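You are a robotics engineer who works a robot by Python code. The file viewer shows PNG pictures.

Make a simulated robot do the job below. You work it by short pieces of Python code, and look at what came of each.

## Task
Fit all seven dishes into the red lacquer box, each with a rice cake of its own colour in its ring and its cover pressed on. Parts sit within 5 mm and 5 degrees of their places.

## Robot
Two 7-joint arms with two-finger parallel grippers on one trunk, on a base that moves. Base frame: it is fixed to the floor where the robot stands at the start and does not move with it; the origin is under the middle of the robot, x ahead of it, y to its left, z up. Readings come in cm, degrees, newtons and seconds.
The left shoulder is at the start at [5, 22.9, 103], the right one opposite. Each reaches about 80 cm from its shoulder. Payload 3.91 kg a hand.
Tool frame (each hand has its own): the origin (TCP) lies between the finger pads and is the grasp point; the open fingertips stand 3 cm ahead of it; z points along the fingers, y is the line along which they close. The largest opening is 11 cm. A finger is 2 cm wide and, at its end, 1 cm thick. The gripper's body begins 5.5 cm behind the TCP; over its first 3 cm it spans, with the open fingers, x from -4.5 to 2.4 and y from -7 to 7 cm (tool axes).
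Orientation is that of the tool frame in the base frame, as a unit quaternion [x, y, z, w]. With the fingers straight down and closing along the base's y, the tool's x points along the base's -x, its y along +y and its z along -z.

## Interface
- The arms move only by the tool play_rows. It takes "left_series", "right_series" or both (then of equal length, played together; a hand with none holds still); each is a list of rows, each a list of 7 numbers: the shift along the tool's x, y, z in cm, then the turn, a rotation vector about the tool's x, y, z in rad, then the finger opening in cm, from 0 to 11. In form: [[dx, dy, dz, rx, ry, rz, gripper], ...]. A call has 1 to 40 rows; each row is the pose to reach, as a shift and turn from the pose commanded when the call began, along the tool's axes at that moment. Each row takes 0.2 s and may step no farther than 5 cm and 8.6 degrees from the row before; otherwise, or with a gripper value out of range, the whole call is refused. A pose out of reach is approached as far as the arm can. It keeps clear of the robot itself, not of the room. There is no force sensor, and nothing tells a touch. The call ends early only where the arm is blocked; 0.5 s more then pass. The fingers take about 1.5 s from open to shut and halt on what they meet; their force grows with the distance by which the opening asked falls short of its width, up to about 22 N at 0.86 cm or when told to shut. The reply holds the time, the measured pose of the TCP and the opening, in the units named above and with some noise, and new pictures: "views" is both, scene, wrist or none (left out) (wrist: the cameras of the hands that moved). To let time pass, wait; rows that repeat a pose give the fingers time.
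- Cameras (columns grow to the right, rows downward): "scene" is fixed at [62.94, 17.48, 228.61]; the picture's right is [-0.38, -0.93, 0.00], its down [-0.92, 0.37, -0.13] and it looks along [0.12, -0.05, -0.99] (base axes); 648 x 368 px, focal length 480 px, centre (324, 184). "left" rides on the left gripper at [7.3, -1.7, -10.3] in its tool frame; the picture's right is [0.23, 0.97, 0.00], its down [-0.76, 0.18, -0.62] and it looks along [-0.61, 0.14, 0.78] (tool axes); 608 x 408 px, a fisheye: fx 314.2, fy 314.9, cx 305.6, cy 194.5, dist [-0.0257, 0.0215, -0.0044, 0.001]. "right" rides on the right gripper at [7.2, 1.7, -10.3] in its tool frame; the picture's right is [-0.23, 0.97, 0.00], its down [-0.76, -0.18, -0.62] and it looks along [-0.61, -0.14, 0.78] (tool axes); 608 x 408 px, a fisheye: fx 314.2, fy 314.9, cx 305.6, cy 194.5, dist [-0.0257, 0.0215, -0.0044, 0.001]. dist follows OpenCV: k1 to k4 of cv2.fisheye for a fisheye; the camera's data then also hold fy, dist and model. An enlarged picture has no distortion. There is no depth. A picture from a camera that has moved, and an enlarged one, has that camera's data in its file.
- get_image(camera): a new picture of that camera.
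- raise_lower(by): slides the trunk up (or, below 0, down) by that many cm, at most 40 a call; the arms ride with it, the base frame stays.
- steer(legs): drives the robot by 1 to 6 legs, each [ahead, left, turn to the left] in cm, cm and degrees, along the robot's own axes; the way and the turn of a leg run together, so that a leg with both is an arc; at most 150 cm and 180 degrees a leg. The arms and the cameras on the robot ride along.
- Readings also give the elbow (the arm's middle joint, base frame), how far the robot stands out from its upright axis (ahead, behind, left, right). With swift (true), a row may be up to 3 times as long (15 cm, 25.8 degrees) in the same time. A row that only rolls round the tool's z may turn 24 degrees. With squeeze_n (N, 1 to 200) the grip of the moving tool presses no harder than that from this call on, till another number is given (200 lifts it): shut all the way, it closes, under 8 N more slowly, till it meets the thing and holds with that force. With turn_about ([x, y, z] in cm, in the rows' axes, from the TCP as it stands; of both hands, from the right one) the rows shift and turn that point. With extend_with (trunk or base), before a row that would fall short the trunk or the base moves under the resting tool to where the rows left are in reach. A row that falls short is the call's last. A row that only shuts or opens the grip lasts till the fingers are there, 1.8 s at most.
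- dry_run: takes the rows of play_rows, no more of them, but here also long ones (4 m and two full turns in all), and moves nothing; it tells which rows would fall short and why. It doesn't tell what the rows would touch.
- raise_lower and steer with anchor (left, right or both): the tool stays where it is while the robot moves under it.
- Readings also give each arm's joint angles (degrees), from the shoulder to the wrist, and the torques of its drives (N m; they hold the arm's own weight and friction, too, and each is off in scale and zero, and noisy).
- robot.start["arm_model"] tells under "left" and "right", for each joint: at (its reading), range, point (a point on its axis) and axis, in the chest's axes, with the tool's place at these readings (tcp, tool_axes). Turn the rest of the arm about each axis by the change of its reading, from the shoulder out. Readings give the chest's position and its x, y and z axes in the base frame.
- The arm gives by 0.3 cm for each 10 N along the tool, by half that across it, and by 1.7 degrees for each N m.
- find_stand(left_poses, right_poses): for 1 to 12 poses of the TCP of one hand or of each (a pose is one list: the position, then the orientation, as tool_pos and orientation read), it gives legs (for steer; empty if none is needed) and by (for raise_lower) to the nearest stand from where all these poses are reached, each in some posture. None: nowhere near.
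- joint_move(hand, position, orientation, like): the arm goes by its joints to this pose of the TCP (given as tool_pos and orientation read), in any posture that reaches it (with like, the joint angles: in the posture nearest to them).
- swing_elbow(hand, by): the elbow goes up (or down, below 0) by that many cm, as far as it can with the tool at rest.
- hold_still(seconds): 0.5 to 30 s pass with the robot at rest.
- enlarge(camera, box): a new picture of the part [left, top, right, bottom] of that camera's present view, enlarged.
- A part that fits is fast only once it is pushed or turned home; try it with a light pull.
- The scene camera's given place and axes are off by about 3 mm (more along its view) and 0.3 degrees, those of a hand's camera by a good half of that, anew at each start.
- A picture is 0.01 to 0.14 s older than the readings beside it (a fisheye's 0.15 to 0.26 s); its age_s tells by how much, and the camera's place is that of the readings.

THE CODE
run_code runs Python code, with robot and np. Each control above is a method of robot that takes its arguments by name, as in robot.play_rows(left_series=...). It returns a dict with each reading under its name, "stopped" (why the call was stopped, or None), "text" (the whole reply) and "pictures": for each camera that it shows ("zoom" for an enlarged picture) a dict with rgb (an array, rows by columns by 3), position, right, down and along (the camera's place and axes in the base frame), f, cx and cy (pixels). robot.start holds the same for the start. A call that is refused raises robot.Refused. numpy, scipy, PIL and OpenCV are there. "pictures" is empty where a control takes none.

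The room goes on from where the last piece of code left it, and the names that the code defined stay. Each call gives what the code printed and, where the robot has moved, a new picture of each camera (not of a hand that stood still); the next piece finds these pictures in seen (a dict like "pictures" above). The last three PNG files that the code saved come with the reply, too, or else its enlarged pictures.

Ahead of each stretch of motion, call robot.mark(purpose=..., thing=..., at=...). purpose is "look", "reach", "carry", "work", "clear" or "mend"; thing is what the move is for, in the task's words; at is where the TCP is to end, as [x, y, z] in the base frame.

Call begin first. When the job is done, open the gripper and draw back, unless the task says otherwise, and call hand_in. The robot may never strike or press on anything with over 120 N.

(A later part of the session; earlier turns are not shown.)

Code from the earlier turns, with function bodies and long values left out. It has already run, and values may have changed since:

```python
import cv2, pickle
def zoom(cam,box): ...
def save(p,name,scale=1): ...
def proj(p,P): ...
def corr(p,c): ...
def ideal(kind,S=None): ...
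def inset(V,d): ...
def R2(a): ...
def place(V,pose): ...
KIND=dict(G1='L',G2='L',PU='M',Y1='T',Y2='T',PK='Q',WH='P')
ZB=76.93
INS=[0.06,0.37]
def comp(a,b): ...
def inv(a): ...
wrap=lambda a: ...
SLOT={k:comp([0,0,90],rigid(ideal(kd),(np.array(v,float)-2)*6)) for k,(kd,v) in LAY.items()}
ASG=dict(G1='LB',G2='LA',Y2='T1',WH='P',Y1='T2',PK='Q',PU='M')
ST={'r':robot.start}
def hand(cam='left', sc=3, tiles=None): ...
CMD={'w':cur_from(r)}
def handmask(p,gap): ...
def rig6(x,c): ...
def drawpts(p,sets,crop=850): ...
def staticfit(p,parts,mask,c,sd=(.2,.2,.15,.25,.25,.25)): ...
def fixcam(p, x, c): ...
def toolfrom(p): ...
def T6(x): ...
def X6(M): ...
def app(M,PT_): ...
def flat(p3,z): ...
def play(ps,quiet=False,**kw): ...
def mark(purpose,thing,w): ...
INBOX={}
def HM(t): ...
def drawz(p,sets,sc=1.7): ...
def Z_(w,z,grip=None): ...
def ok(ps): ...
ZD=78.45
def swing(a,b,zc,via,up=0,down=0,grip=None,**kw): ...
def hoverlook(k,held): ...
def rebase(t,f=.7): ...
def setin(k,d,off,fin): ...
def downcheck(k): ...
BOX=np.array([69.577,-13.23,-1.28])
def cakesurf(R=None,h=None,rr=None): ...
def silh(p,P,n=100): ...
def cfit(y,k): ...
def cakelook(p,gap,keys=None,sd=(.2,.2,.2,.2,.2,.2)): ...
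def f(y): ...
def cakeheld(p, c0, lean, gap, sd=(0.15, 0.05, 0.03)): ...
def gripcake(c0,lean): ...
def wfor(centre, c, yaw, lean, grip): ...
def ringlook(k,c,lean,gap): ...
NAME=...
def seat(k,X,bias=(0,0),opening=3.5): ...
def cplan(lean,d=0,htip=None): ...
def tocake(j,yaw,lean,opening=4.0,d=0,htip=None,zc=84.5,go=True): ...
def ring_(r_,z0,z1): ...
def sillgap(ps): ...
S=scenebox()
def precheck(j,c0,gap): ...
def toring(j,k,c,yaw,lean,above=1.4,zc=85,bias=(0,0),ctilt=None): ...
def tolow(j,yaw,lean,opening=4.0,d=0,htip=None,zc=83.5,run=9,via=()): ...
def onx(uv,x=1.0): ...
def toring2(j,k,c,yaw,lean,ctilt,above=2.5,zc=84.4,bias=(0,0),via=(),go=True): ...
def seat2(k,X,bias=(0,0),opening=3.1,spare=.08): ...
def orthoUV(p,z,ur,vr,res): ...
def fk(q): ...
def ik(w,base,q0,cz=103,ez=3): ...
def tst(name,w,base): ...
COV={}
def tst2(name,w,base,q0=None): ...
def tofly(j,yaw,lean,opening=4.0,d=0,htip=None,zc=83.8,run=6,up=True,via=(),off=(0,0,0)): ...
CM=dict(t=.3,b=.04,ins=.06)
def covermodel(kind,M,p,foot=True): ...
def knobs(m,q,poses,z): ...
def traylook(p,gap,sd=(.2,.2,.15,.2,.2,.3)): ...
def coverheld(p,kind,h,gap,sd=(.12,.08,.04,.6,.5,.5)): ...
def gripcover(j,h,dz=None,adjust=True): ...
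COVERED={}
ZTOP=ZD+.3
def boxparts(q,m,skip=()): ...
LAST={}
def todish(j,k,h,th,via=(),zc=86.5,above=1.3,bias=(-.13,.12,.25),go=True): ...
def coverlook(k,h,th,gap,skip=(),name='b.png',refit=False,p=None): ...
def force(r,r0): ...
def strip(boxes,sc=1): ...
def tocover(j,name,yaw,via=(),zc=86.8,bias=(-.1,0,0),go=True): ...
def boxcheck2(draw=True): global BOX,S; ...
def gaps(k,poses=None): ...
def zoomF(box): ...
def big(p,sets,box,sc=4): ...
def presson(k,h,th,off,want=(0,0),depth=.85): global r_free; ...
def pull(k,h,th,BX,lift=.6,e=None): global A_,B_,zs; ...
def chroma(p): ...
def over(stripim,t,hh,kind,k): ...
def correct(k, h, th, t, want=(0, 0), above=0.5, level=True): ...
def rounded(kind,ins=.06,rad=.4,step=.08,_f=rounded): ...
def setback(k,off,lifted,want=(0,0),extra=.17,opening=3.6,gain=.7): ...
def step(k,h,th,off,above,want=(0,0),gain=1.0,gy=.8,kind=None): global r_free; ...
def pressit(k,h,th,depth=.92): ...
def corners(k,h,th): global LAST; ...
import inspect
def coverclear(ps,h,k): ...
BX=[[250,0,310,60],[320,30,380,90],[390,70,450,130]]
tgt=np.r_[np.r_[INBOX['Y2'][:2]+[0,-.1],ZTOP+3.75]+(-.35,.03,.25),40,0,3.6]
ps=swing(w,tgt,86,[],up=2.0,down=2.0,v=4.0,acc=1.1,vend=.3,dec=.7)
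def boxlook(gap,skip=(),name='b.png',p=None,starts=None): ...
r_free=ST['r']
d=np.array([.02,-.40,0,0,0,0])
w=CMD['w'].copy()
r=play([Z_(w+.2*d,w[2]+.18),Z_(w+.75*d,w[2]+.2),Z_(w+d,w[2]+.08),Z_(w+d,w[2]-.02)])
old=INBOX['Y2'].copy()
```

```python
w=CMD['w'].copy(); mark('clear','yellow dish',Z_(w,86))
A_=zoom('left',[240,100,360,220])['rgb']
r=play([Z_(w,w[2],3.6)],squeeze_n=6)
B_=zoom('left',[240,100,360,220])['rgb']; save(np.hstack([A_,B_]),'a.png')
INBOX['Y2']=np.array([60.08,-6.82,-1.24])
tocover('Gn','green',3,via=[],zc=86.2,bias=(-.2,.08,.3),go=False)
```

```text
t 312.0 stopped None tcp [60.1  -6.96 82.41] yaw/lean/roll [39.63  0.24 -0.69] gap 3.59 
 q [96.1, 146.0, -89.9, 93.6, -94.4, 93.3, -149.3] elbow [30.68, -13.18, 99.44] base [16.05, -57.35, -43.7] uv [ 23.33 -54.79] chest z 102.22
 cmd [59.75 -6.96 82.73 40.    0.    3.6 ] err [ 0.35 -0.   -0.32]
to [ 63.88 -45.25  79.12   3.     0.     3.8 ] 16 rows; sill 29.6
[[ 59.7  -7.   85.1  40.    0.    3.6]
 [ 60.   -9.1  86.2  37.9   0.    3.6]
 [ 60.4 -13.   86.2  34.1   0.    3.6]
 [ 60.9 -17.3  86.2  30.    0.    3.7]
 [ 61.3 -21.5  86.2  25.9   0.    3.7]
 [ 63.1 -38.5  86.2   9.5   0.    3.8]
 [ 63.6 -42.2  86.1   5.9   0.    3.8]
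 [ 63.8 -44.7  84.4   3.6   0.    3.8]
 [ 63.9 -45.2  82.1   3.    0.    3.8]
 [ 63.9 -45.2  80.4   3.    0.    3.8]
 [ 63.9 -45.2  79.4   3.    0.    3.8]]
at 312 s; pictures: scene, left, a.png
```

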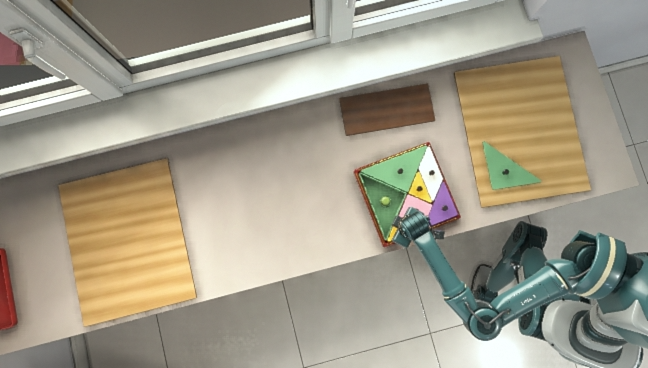

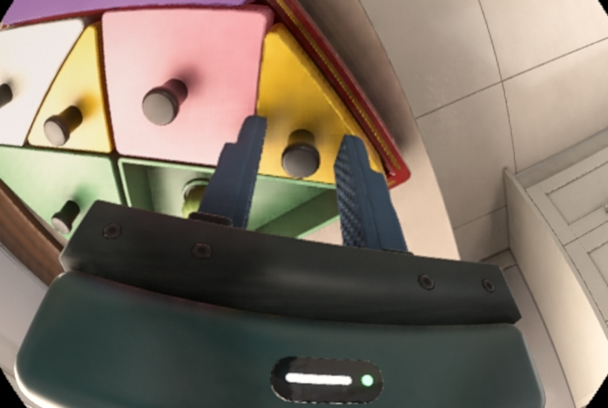

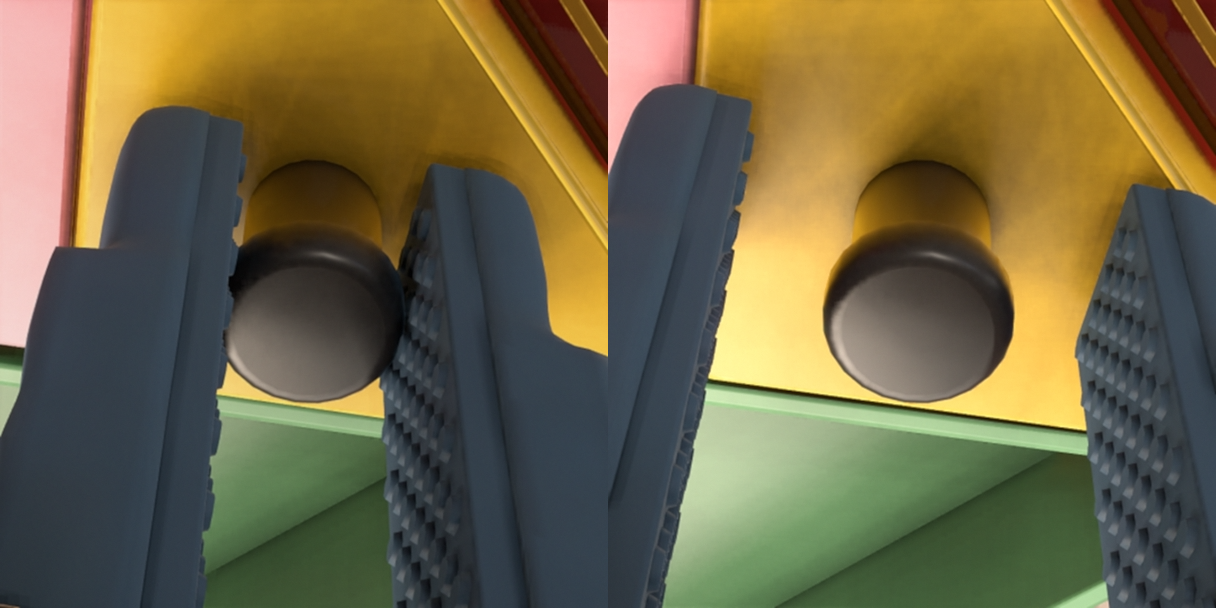

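```python
h=tocover('Gn','green',3,via=[],zc=86.2,bias=(-.2,.08,.33))
boxcheck2(); print(gaps('G2'),gaps('Y2'))
```

```text
to [ 63.88 -45.25  79.15   3.     0.     3.8 ] 16 rows; sill 29.6
[[ 59.7  -7.   85.1  40.    0.    3.6]
 [ 60.   -9.1  86.2  37.9   0.    3.6]
 [ 60.4 -13.   86.2  34.1   0.    3.6]
 [ 60.9 -17.3  86.2  30.    0.    3.7]
 [ 61.3 -21.5  86.2  25.9   0.    3.7]
 [ 63.1 -38.5  86.2   9.6   0.    3.8]
 [ 63.6 -42.2  86.1   5.9   0.    3.8]
 [ 63.8 -44.7  84.4   3.6   0.    3.8]
 [ 63.9 -45.2  82.1   3.    0.    3.8]
 [ 63.9 -45.2  80.4   3.    0.    3.8]
 [ 63.9 -45.2  79.4   3.    0.    3.8]]
t 315.7 stopped None tcp [ 64.23 -45.27  79.03] yaw/lean/roll [ 2.75  0.45 -0.47] gap 3.78 
 q [86.8, 104.8, -96.2, 130.7, -95.7, 81.9, -107.2] elbow [51.98, -17.89, 101.98] base [16.05, -57.35, -43.7] uv [ 23.33 -54.79] chest z 102.07
 cmd [ 63.88 -45.25  79.15   3.     0.     3.8 ] err [ 0.35 -0.02 -0.12]
tool [ 64.011 -45.259  79.073   2.96    0.704  -0.473] 4.74 cover in hand frame [  0.021  -0.044  -3.554 118.866  -0.754   0.389]
box [ 69.594 -13.219  -1.248] 4.5 0.88
G2 [ 69.876  -6.108 268.719] moved [ 0.02 -0.01 -0.02] off slot [ 0.13  0.09 -0.03] 6.3 1.0
Y2 [60.158 -6.853 -1.49 ] moved [ 0.08 -0.03 -0.25] off slot [-0.06  0.16 -0.24] 7.4 1.0
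G1 [ 76.752 -13.454 178.806] moved [-0.02 -0.   -0.1 ] off slot [ 0.13 -0.08  0.05] 7.0 1.0
WH [ 72.587 -22.411  88.29 ] moved [-0.   -0.   -0.07] off slot [ 0.19 -0.12 -0.46] 7.9 1.0
Y1 [ 69.405 -16.815  88.803] moved [-0.   -0.   -0.04] off slot [-0.11 -0.08  0.05] 7.3 1.0
PK [ 63.384 -13.032  43.635] moved [ 0.04 -0.05 -0.26] off slot [-0.21  0.05 -0.12] 7.3 1.0
PU [ 60.858 -21.648 224.249] moved [-0. -0. -0.] off slot [-0.06 -0.13  0.5 ] 6.7 1.0
{'Y2': (0.19, 0.2), 'G1': (0.22, 0.23), 'PK': (0.38, 0.38)} {'G2': (0.18, 0.2), 'PK': (0.09, 0.09)}
at 316 s; pictures: scene, left, b.png, a.png
```

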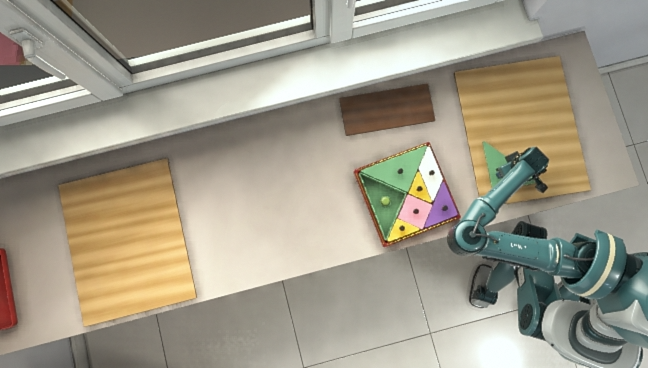

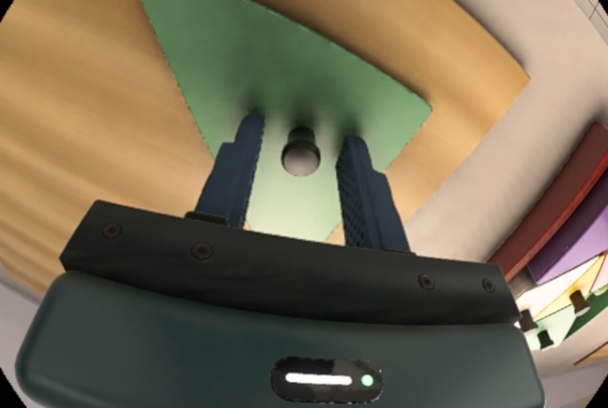

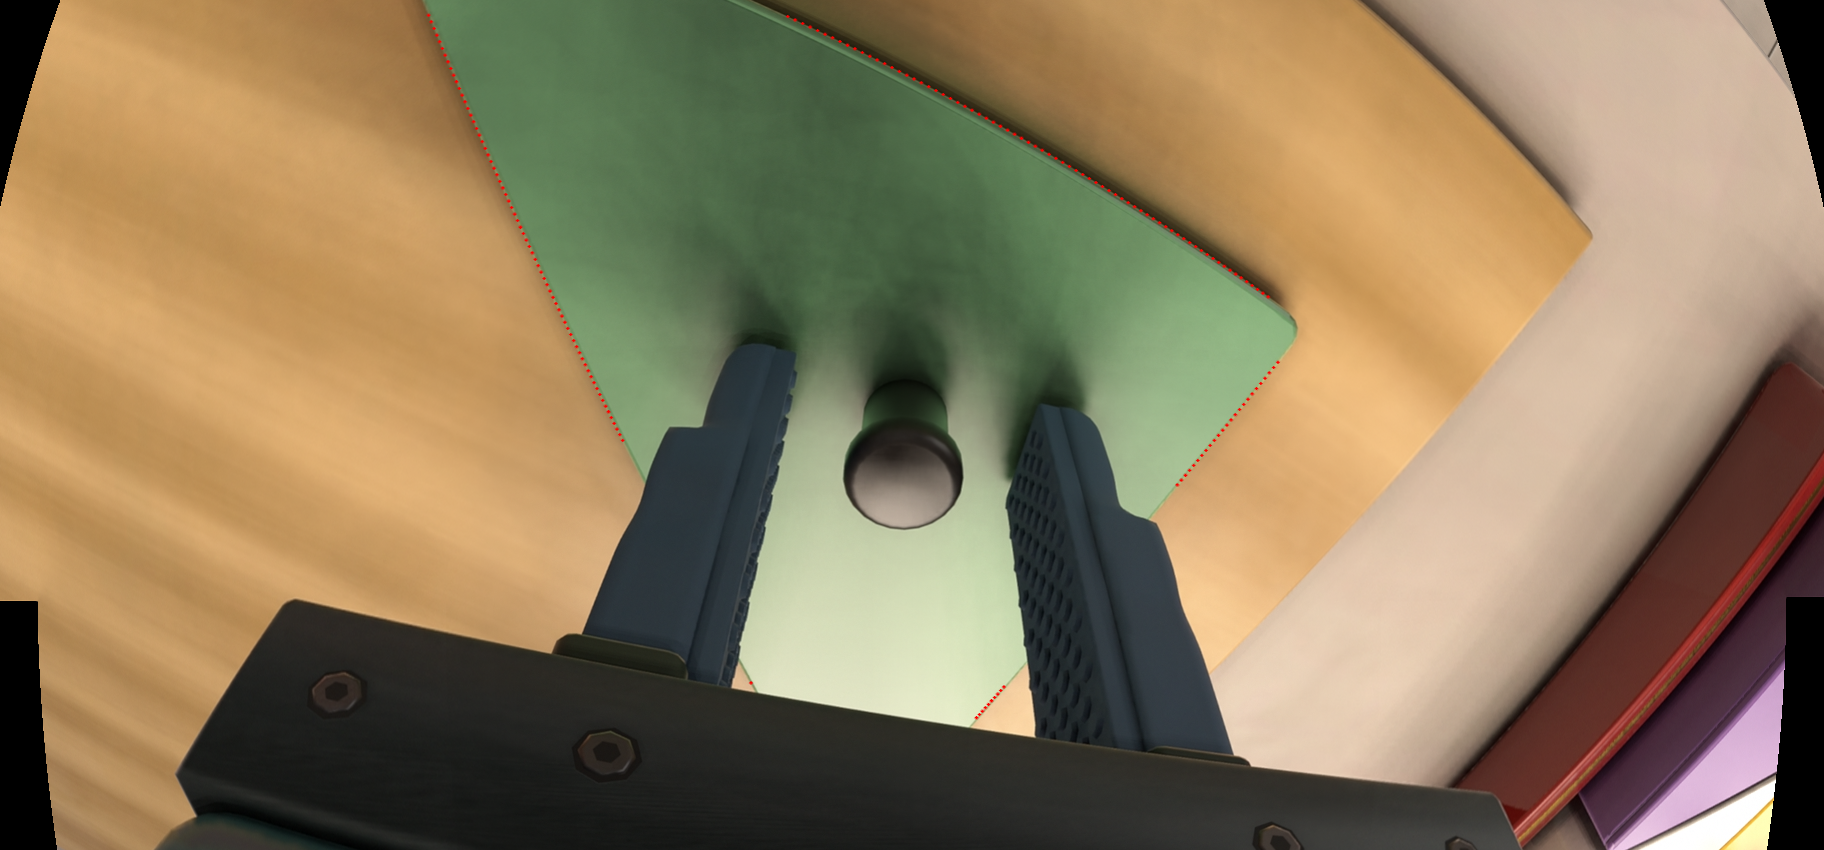

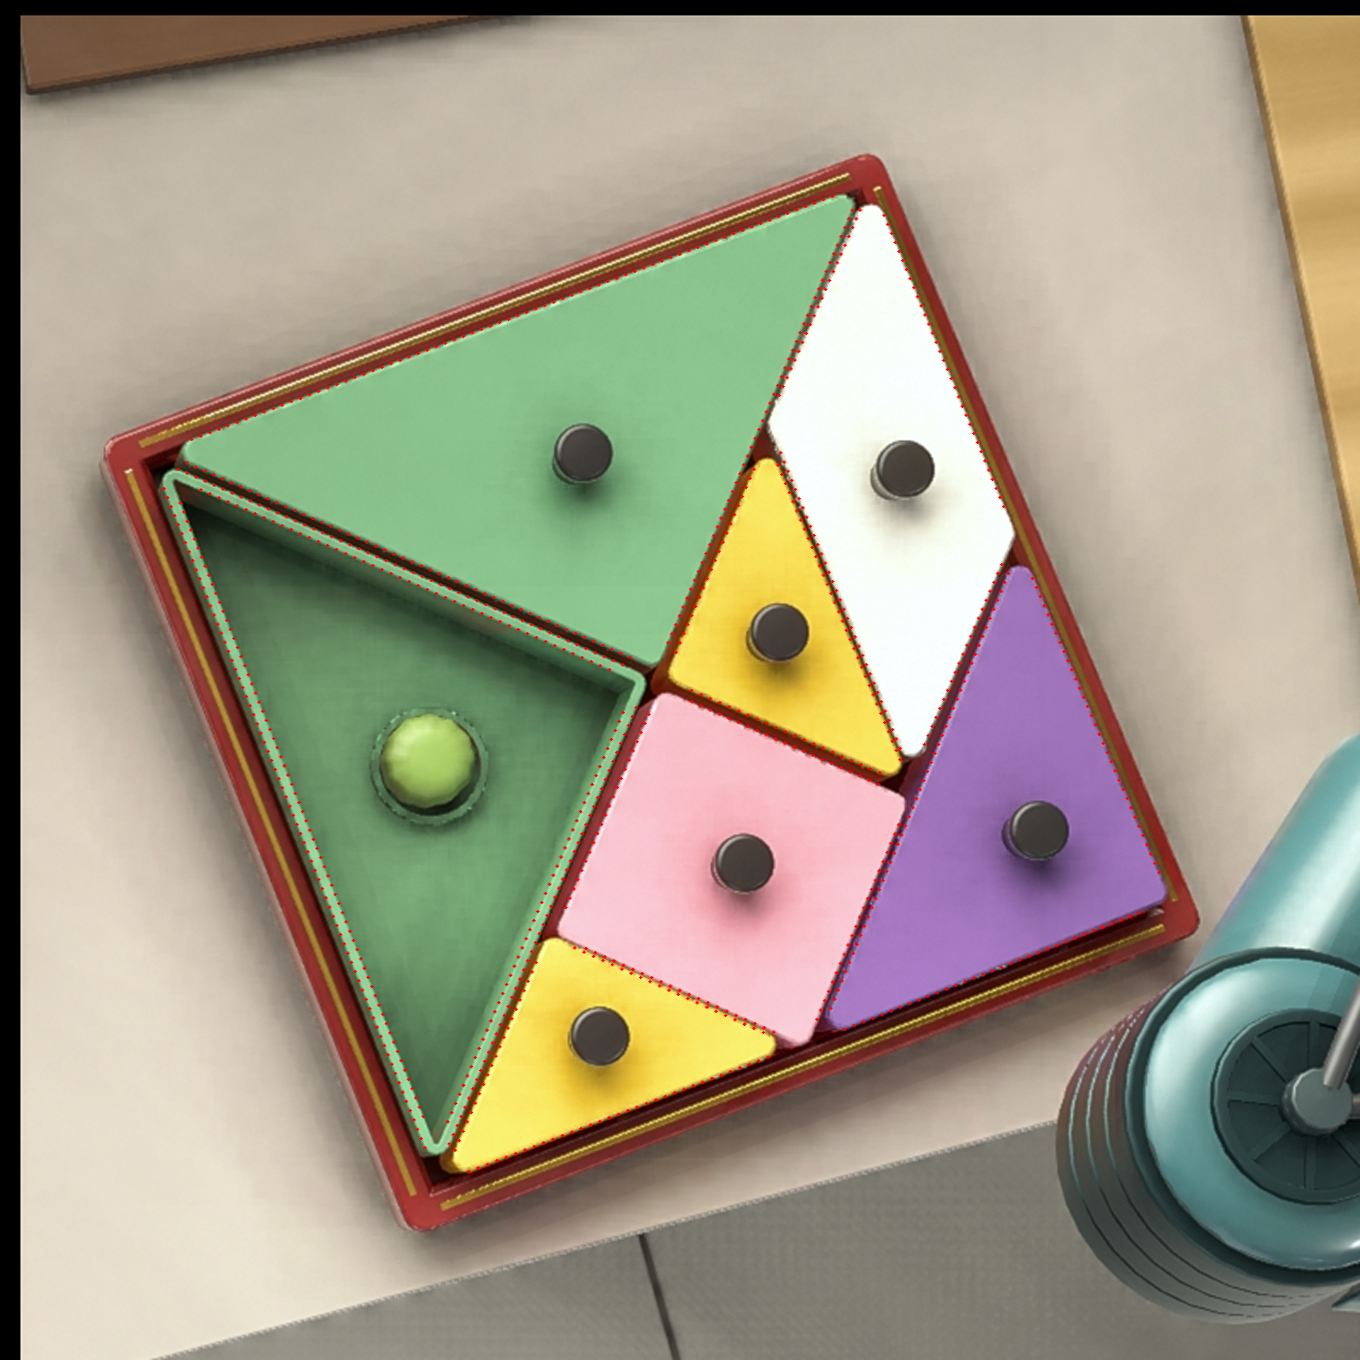

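```python
h,pg=gripcover('Gn',h,adjust=False)
th=INBOX['G2'][2]
w=CMD['w'].copy(); yaw=w[3]+wrap(th-h[3]-w[3]); print('yaw',yaw)
hov=wfor(np.r_[INBOX['G2'][:2],ZTOP+1.0]+(-.28,.05,.25),h[:3],yaw+.3,0,0)
ps=swing(w,hov,87,[],up=2.0,down=1.0,v=4.2,acc=1.1,vend=.3,dec=.6); print(hov,coverclear(ps,h,'G2'),sillgap(ps)); print(ps.round(1)); print(ok(ps))
```

```text
t 316.4 stopped None tcp [ 64.23 -45.27  79.02] yaw/lean/roll [ 2.75  0.44 -0.58] gap 1.67 
 q [86.8, 104.8, -96.2, 130.7, -95.7, 81.9, -107.2] elbow [51.98, -17.89, 101.98] base [16.05, -57.35, -43.7] uv [ 23.33 -54.79] chest z 102.07
 cmd [ 63.88 -45.25  79.15   3.     0.     0.  ] err [ 0.35 -0.02 -0.13]
expected [  0.02   0.    -3.55 118.87  -0.75   0.39] held [  0.028  -0.007  -3.533 118.873  -0.932   0.441] 4.63
yaw 149.84596009269518
[ 69.617  -6.078  83.533 150.146   0.      0.   ] 1.34 23.3
[[ 63.9 -45.2  79.8   3.    0.    0. ]
 [ 63.9 -45.2  81.5   3.    0.    0. ]
 [ 64.  -44.7  84.1   5.    0.    0. ]
 [ 64.2 -42.8  86.3  12.    0.    0. ]
 [ 64.5 -40.8  86.9  19.7   0.    0. ]
 [ 64.8 -38.8  87.   27.4   0.    0. ]
 [ 65.1 -36.7  87.   35.    0.    0. ]
 [ 65.4 -34.7  87.   42.7   0.    0. ]
 [ 65.7 -32.6  87.   50.3   0.    0. ]
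 [ 66.  -30.6  87.   58.    0.    0. ]
 [ 66.3 -28.6  87.   65.7   0.    0. ]
 [ 66.6 -26.5  87.   73.3   0.    0. ]
 [ 66.9 -24.5  87.   81.    0.    0. ]
 [ 67.2 -22.5  87.   88.6   0.    0. ]
 [ 67.5 -20.4  87.   96.3   0.    0. ]
 [ 67.8 -18.4  87.  104.    0.    0. ]
 [ 68.1 -16.3  87.  111.6   0.    0. ]
 [ 68.4 -14.3  87.  119.3   0.    0. ]
 [ 68.7 -12.3  87.  126.9   0.    0. ]
 [ 69.  -10.4  87.  134.    0.    0. ]
 [ 69.2  -8.8  87.  140.1   0.    0. ]
 [ 69.4  -7.5  86.8 145.    0.    0. ]
 [ 69.6  -6.4  86.1 148.8   0.    0. ]
 [ 69.6  -6.1  84.7 150.1   0.    0. ]
 [ 69.6  -6.1  83.8 150.1   0.    0. ]
 [ 69.6  -6.1  83.5 150.1   0.    0. ]]
True
at 316 s; pictures: scene, left, c.png
```

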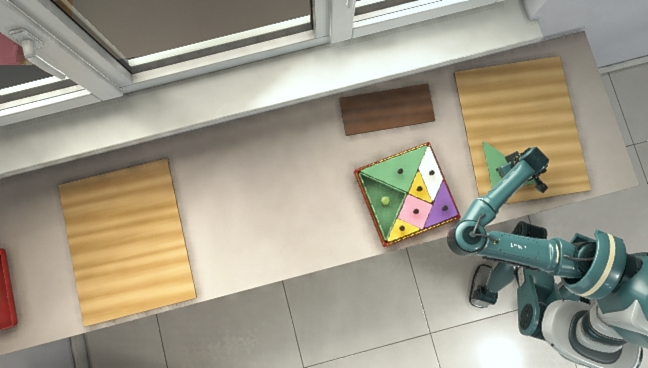

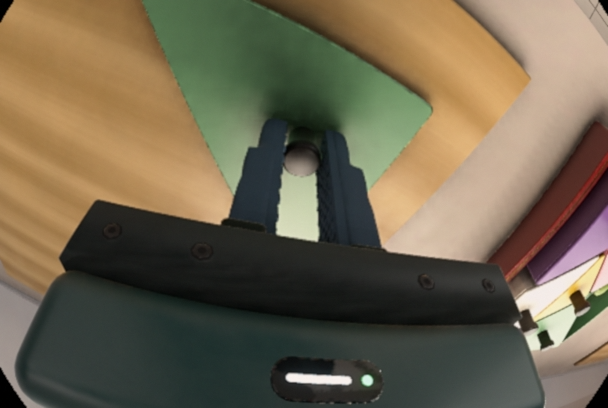

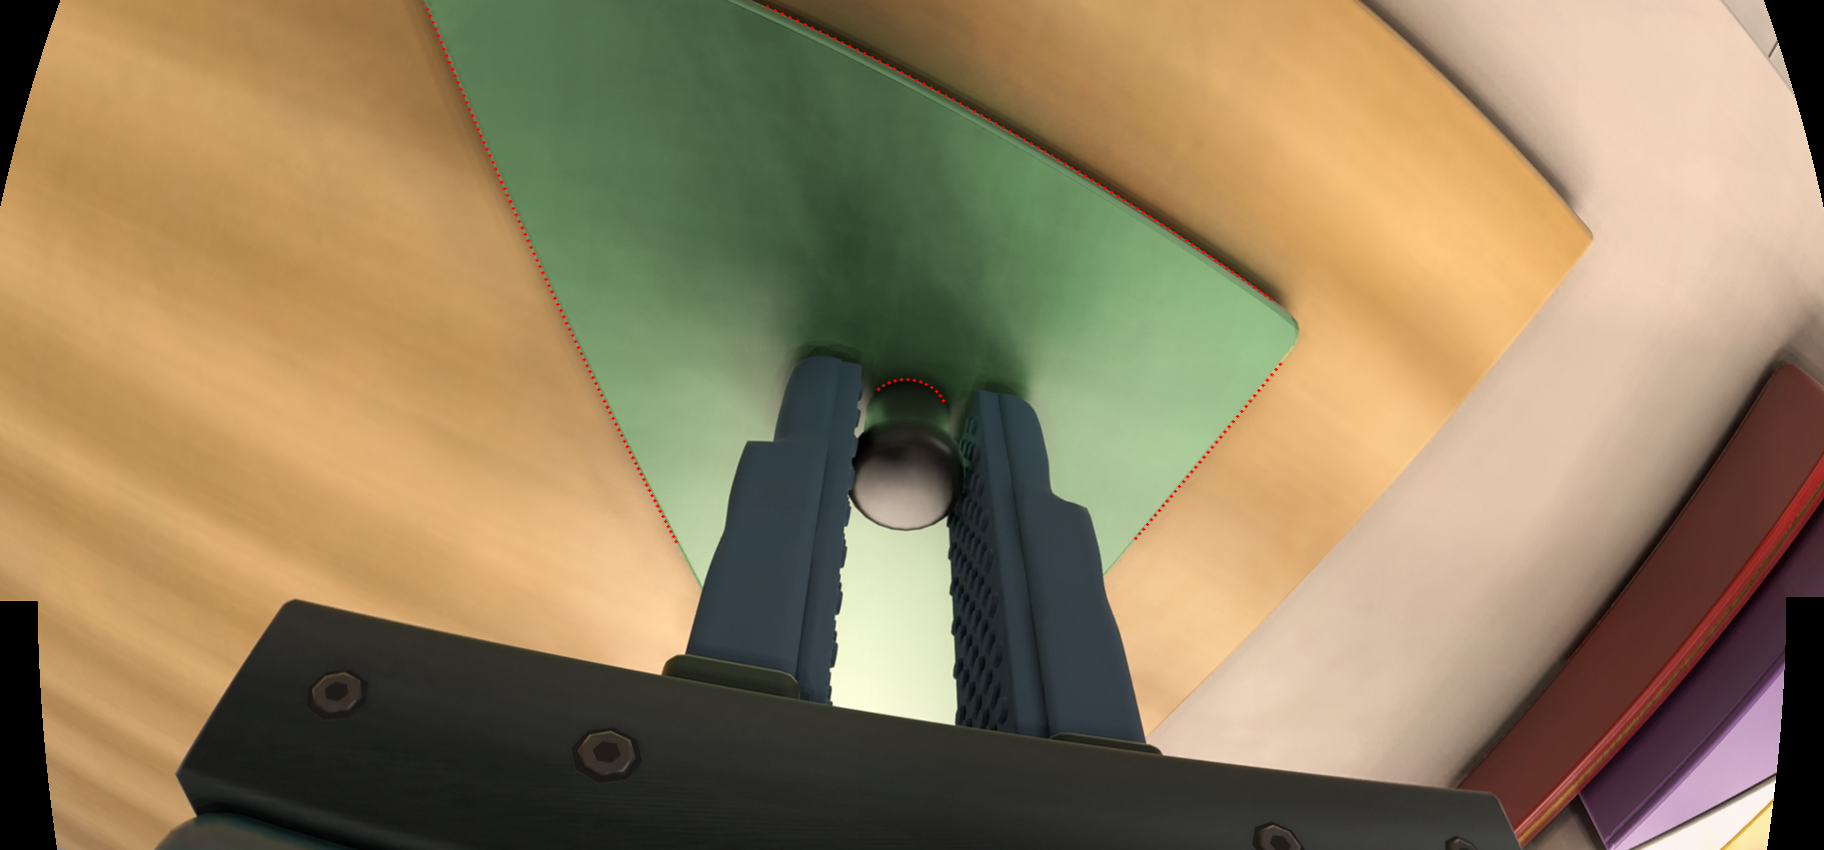

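```python
M=HM([0,0,0,yaw,0,0])@T6(h); n=R2(yaw).T@M[:2,2]; dl=.8*np.degrees(n[0]); print('lean',dl, X6(HM([0,0,0,yaw,dl,0])@T6(h)))
hov=wfor(np.r_[INBOX['G2'][:2],ZTOP+1.0]+(-.28,.05,.25),h[:3],yaw+.2,dl,0)
ps=swing(w,hov,87,[],up=2.0,down=1.0,v=4.2,acc=1.1,vend=.3,dec=.6); assert ok(list(ps)+[Z_(hov,hov[2]-2.2)]) and coverclear(ps,h,'G2')>1
mark('carry',NAME['G2']+' cover',Z_(hov,hov[2]-1.0)); r=play(ps); COV.pop('Gn')
h,X,off=coverlook('G2',h,th,r['left_finger_gap']); h2=corners('G2',h,th)
ZM=[zoom('left',b) for b in BX]; save(over(strip(BX),LAST['t'],h2,KIND['G2'],'G2'),'a.png')
```

```text
lean 0.6687993959444618 [ -0.056   0.041  -3.533 -91.274  -0.609  -0.145]
t 322.0 stopped None tcp [70.09 -6.17 83.08] yaw/lean/roll [149.84   0.41   0.23] gap 1.66 
 q [91.6, 126.7, -90.5, 72.4, -91.2, 91.0, -40.6] elbow [41.19, -13.6, 101.76] base [16.05, -57.35, -43.7] uv [ 23.33 -54.79] chest z 102.25
 cmd [ 69.65  -6.1   83.53 150.05   0.67   0.  ] err [ 0.44 -0.07 -0.45]
slip in the hand [ 0.03  0.02 -0.05  0.09  0.19 -0.1 ] 3.82
tool [ 69.941  -6.125  83.368 150.229   0.074  -0.049] 6.17 
cover off its seat: xy [0.041 0.009] z 1.08 yaw 0.38 tilt [-0.85  0.4 ]
refit [  0.061   0.009  -3.581 118.845  -0.782   0.469] 4.3 
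 corners z [1.12 1.06 0.9 ] xy off [[0.04, 0.01], [-0.02, 0.08], [-0.02, -0.06]]
at 322 s; pictures: scene, left, b.png, a.png
```

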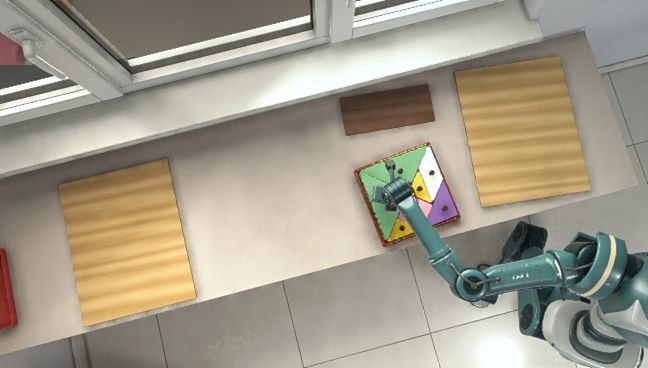

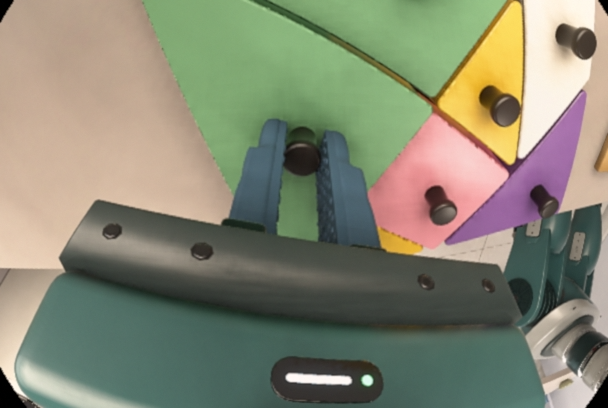

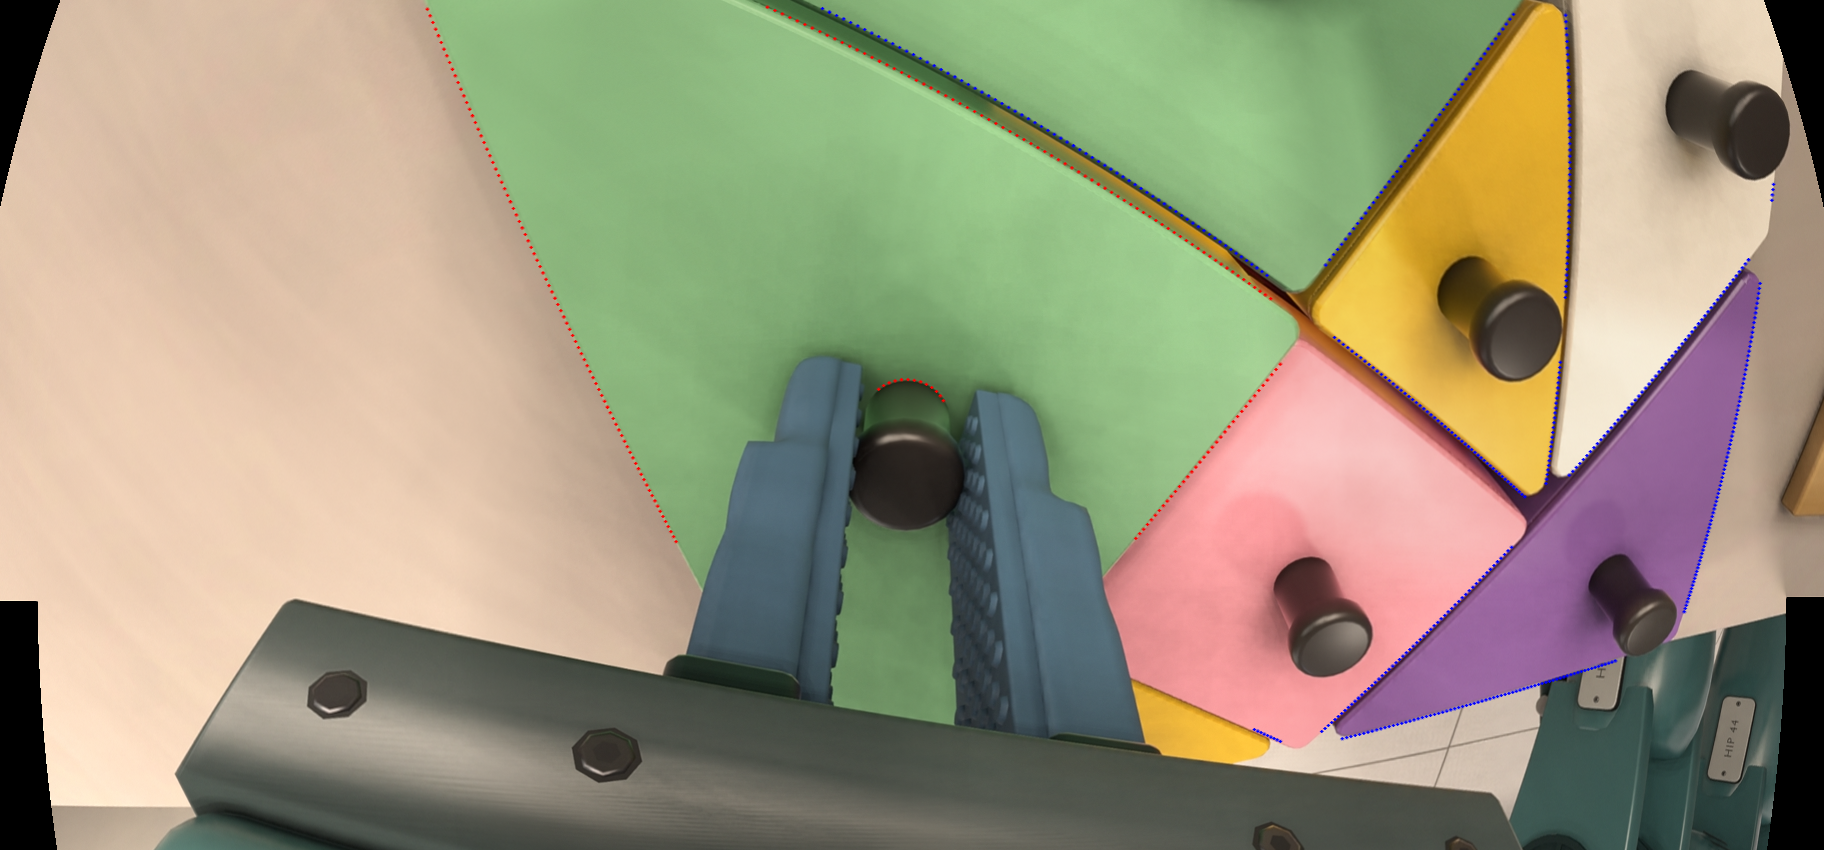

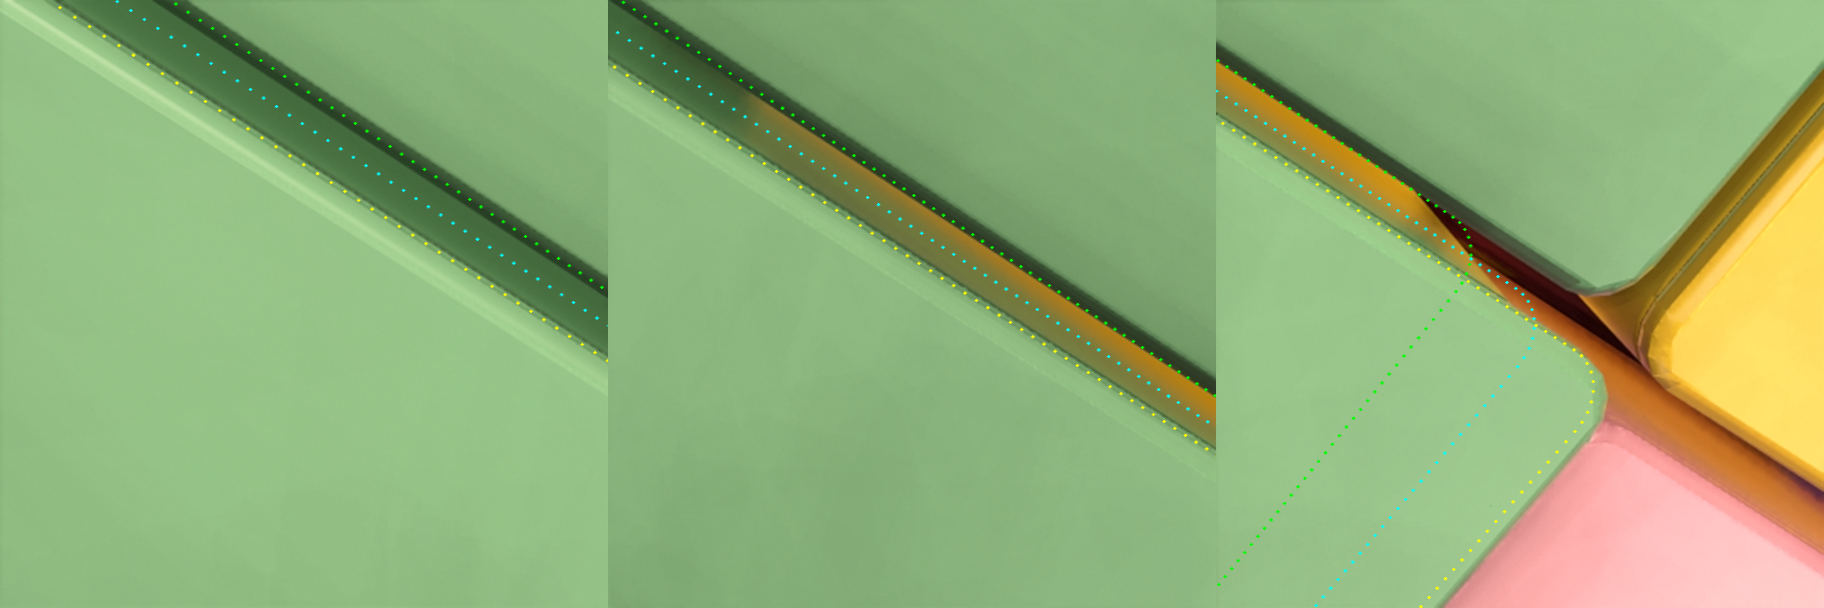

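```python
ims=[zoom('left',b)['rgb'] for b in ([270,10,300,40],[340,48,370,78],[400,80,430,110])]
im=np.hstack(ims).astype(float); im=np.clip((im/255)**.7*1.25,0,1)*255
save(im.astype(np.uint8),'a.png')
print(ZD,ZTOP,ZB)
print(S.keys(),S['rgb'].shape)
save(cv2.resize(S['rgb'][430:760,130:720] if S['rgb'].shape[0]>1000 else S['rgb'],None,fx=3,fy=3,interpolation=cv2.INTER_CUBIC),'c.png')
```

```text
78.45 78.75 76.93
dict_keys(['position', 'right', 'down', 'along', 'f', 'cx', 'cy', 'age_s', 'rgb', '_g']) (800, 800, 3)
at 322 s; pictures: a.png
```

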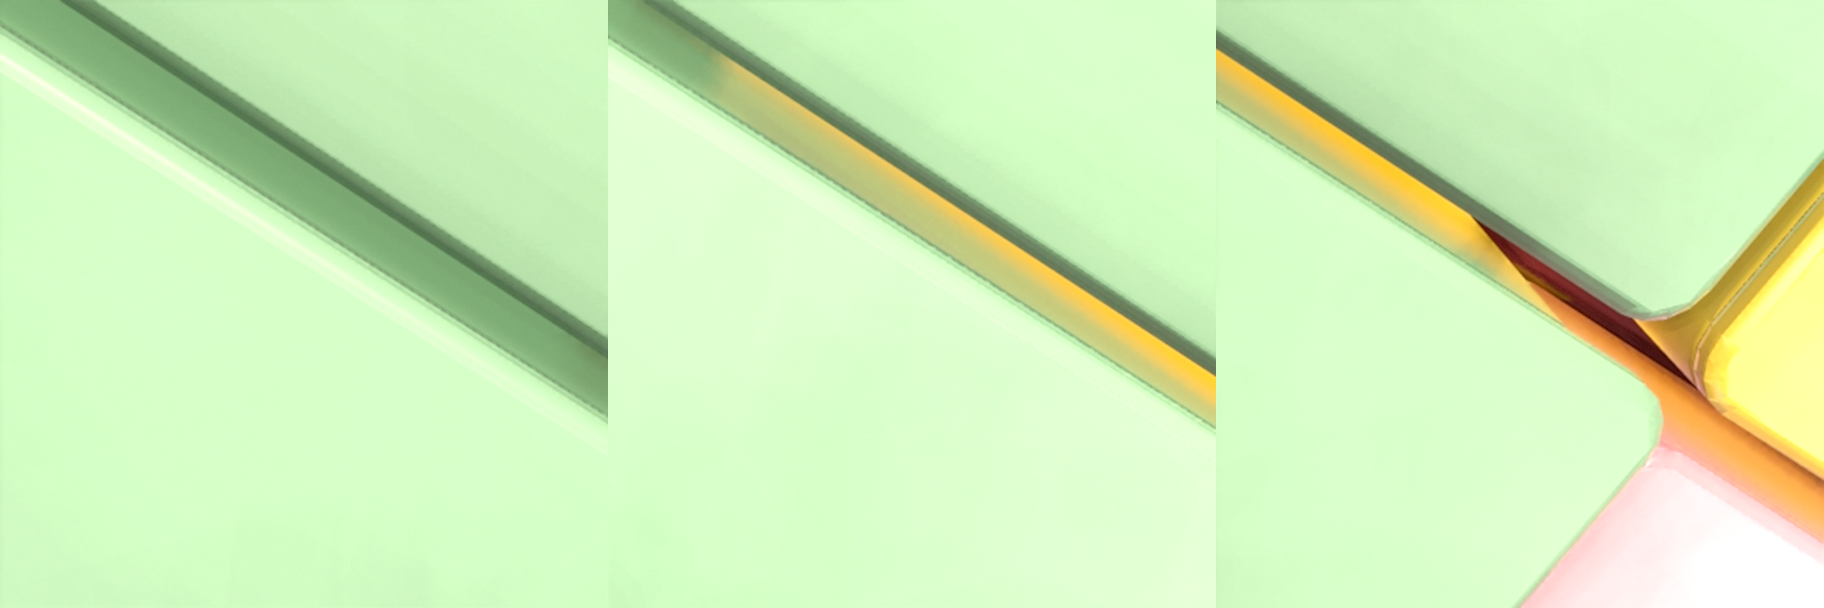

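```python
print(INS,CM); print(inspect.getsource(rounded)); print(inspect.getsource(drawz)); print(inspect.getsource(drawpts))
# rectified view of the G1-G2 gap from the stored scene picture (plane z=ZD), across-gap profile
def rect(p,c,ang,z,L,Wd,s=100):
    a=np.arange(-L,L,1/s); b=np.arange(-Wd,Wd,1/s); A,B=np.meshgrid(a,b); e=R2(ang)
    P=np.c_[c[0]+A.ravel()*e[0,0]+B.ravel()*e[0,1],c[1]+A.ravel()*e[1,0]+B.ravel()*e[1,1],np.full(A.size,z)]
    d=P-p['position']; u=p['f']*(d@p['right'])/(d@p['along'])+p['cx']; v=p['f']*(d@p['down'])/(d@p['along'])+p['cy']
    return u.reshape(A.shape),v.reshape(A.shape),a,b
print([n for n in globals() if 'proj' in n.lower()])
```

```text
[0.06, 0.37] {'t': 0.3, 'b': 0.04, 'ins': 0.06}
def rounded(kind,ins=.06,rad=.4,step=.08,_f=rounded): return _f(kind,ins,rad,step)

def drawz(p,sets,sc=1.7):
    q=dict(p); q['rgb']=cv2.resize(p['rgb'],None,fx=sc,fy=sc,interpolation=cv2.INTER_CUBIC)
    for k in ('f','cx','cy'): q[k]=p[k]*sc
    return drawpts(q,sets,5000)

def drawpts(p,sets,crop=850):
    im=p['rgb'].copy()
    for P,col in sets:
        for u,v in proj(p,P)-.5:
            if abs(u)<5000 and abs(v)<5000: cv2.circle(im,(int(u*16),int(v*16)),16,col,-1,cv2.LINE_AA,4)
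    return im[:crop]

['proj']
at 322 s; pictures: none, as the robot has not moved
```

```python
def rect(p,c,ang,z,L,Wd,sa=100,sb=300):
    a=np.arange(-L,L,1/sa); b=np.arange(-Wd,Wd,1/sb); A,B=np.meshgrid(a,b); e=R2(ang)
    P=np.c_[c[0]+A.ravel()*e[0,0]+B.ravel()*e[0,1],c[1]+A.ravel()*e[1,0]+B.ravel()*e[1,1],np.full(A.size,z)]
    uv=(proj(p,P)-.5).astype(np.float32); im=cv2.remap(p['rgb'],uv[:,0].reshape(A.shape),uv[:,1].reshape(A.shape),cv2.INTER_CUBIC); return im,a,b
V2=place(inset(ideal('L'),.06),INBOX['G2']); c=(V2[0]+V2[1])/2; ang=np.degrees(np.arctan2(*(V2[1]-V2[0])[::-1])); print(V2,ang)
outs=[]
for p_ in (S,LAST['qq']):
    im,a,b=rect(p_,c,ang,ZD,9,.9)
    for y,col in ((0,(0,255,255)),(.31,(0,0,255)),(-.22,(255,0,0))): im[int((y+.9)*300),::12]=col; im[int((y+.9)*300),1::12]=col; im[int((y+.9)*300),2::12]=col
    outs.append(im)
save(np.vstack(outs),'a.png'); print(LAST['qq']['position'],S['position'])
```

```text
[[ 69.721 -13.051]
 [ 81.838  -1.464]
 [ 58.134  -0.934]] 43.718610165462
[77.055 -8.418 93.68 ] [ 63.03   17.257 228.744]
at 322 s; pictures: a.png
```

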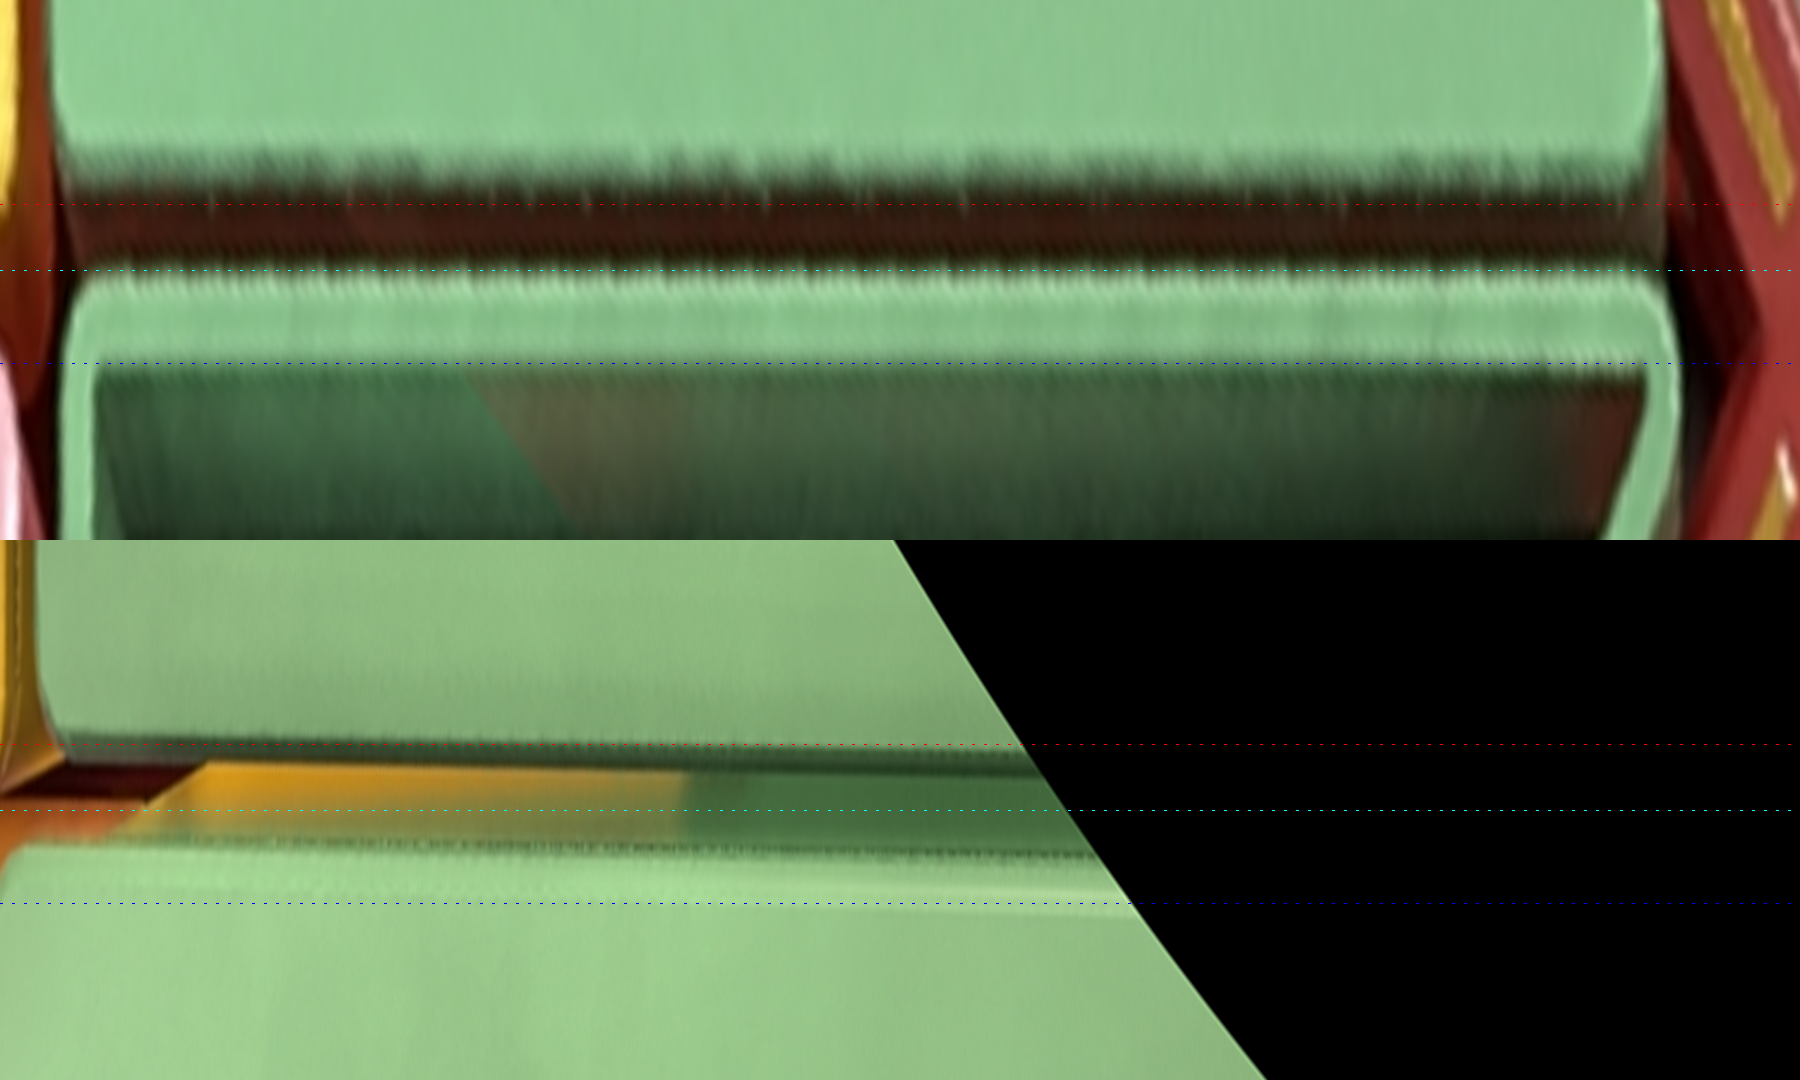

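```python
h=h2; r_free=ST['r']
w=CMD['w'].copy(); w1=correct('G2',h,th+.3,LAST['t'],want=np.array([-.055,.085]),above=.5)
d=w1-w; r=play([w+d*np.r_[g,g,f,g,g,0] for f,g in ((.25,.7),(.6,1),(.9,1),(1,1))],quiet=True); print('asked',d.round(2),force(r,r_free))
h,X,off=coverlook('G2',h,th,r['left_finger_gap']); h2=corners('G2',h,th)
def gapview(name='a.png'):
    im,a,b=rect(LAST['qq'],c,ang,ZD,9.6,.7,sa=140,sb=400); im=im[:,:1700].copy()
    for y,col in ((0,(0,255,255)),(-.22,(255,0,0))):
        for i in range(3): im[int((y+.7)*400),i::24]=col
    q=LAST['qq']['position']; e=R2(ang); print('nadir',(e.T@(q[:2]-c)).round(2),'height',round(q[2]-ZD,2))
    save(np.vstack([cv2.resize(im,(1824,600)),strip(BX)]),name)
gapview()
```

```text
tilt along/across the hand [ 0.71 -0.41] shift [-0.02  0.05 -0.54] turn [-0.06  0.71]
asked [-0.02  0.05 -0.54 -0.06  0.71  0.  ] [ 0.1  0.6 -0.4 -0.1 -0.1 -0. ]
Traceback (most recent call last):
  File "code167", line 4, in <module>
    h,X,off=coverlook('G2',h,th,r['left_finger_gap']); h2=corners('G2',h,th)
            ~~~~~~~~~^^^^^^^^^^^^^^^^^^^^^^^^^^^^^^^^
  File "code101", line 3, in coverlook
    p=p or hand(); qh=camF(p); m0=handmask(p,gap); hull(m0,qh,np.vstack([circ(h[:2],r_,h[2]+h_,16)[0] for r_,h_ in ((.95,1.45),(.95,2.05))]),grow=4)
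                                  ~~~~~~~~^^^^^^^
  File "code24", line 21, in handmask
    hull(m,t,prism(rect(-1.05,1.05,s*(gap/2-.05),s*(gap/2+1.1)),0,3.05)); hull(m,t,prism(rect(-1.2,1.2,s*(gap/2-.05),s*(gap/2+1.75)),-5.5,1.0)); hull(m,t,prism(rect(-1.6,1.6,s*(gap/2),s*(gap/2+2.3)),-5.6,-4))
                   ~~~~^^^^^^^^^^^^^^^^^^^^^^^^^^^^^^^^^^^^^^^^
TypeError: rect() missing 2 required positional arguments: 'L' and 'Wd'
at 323 s; pictures: scene, left, 1665_zoom.png, 1666_zoom.png, 1667_zoom.png
```

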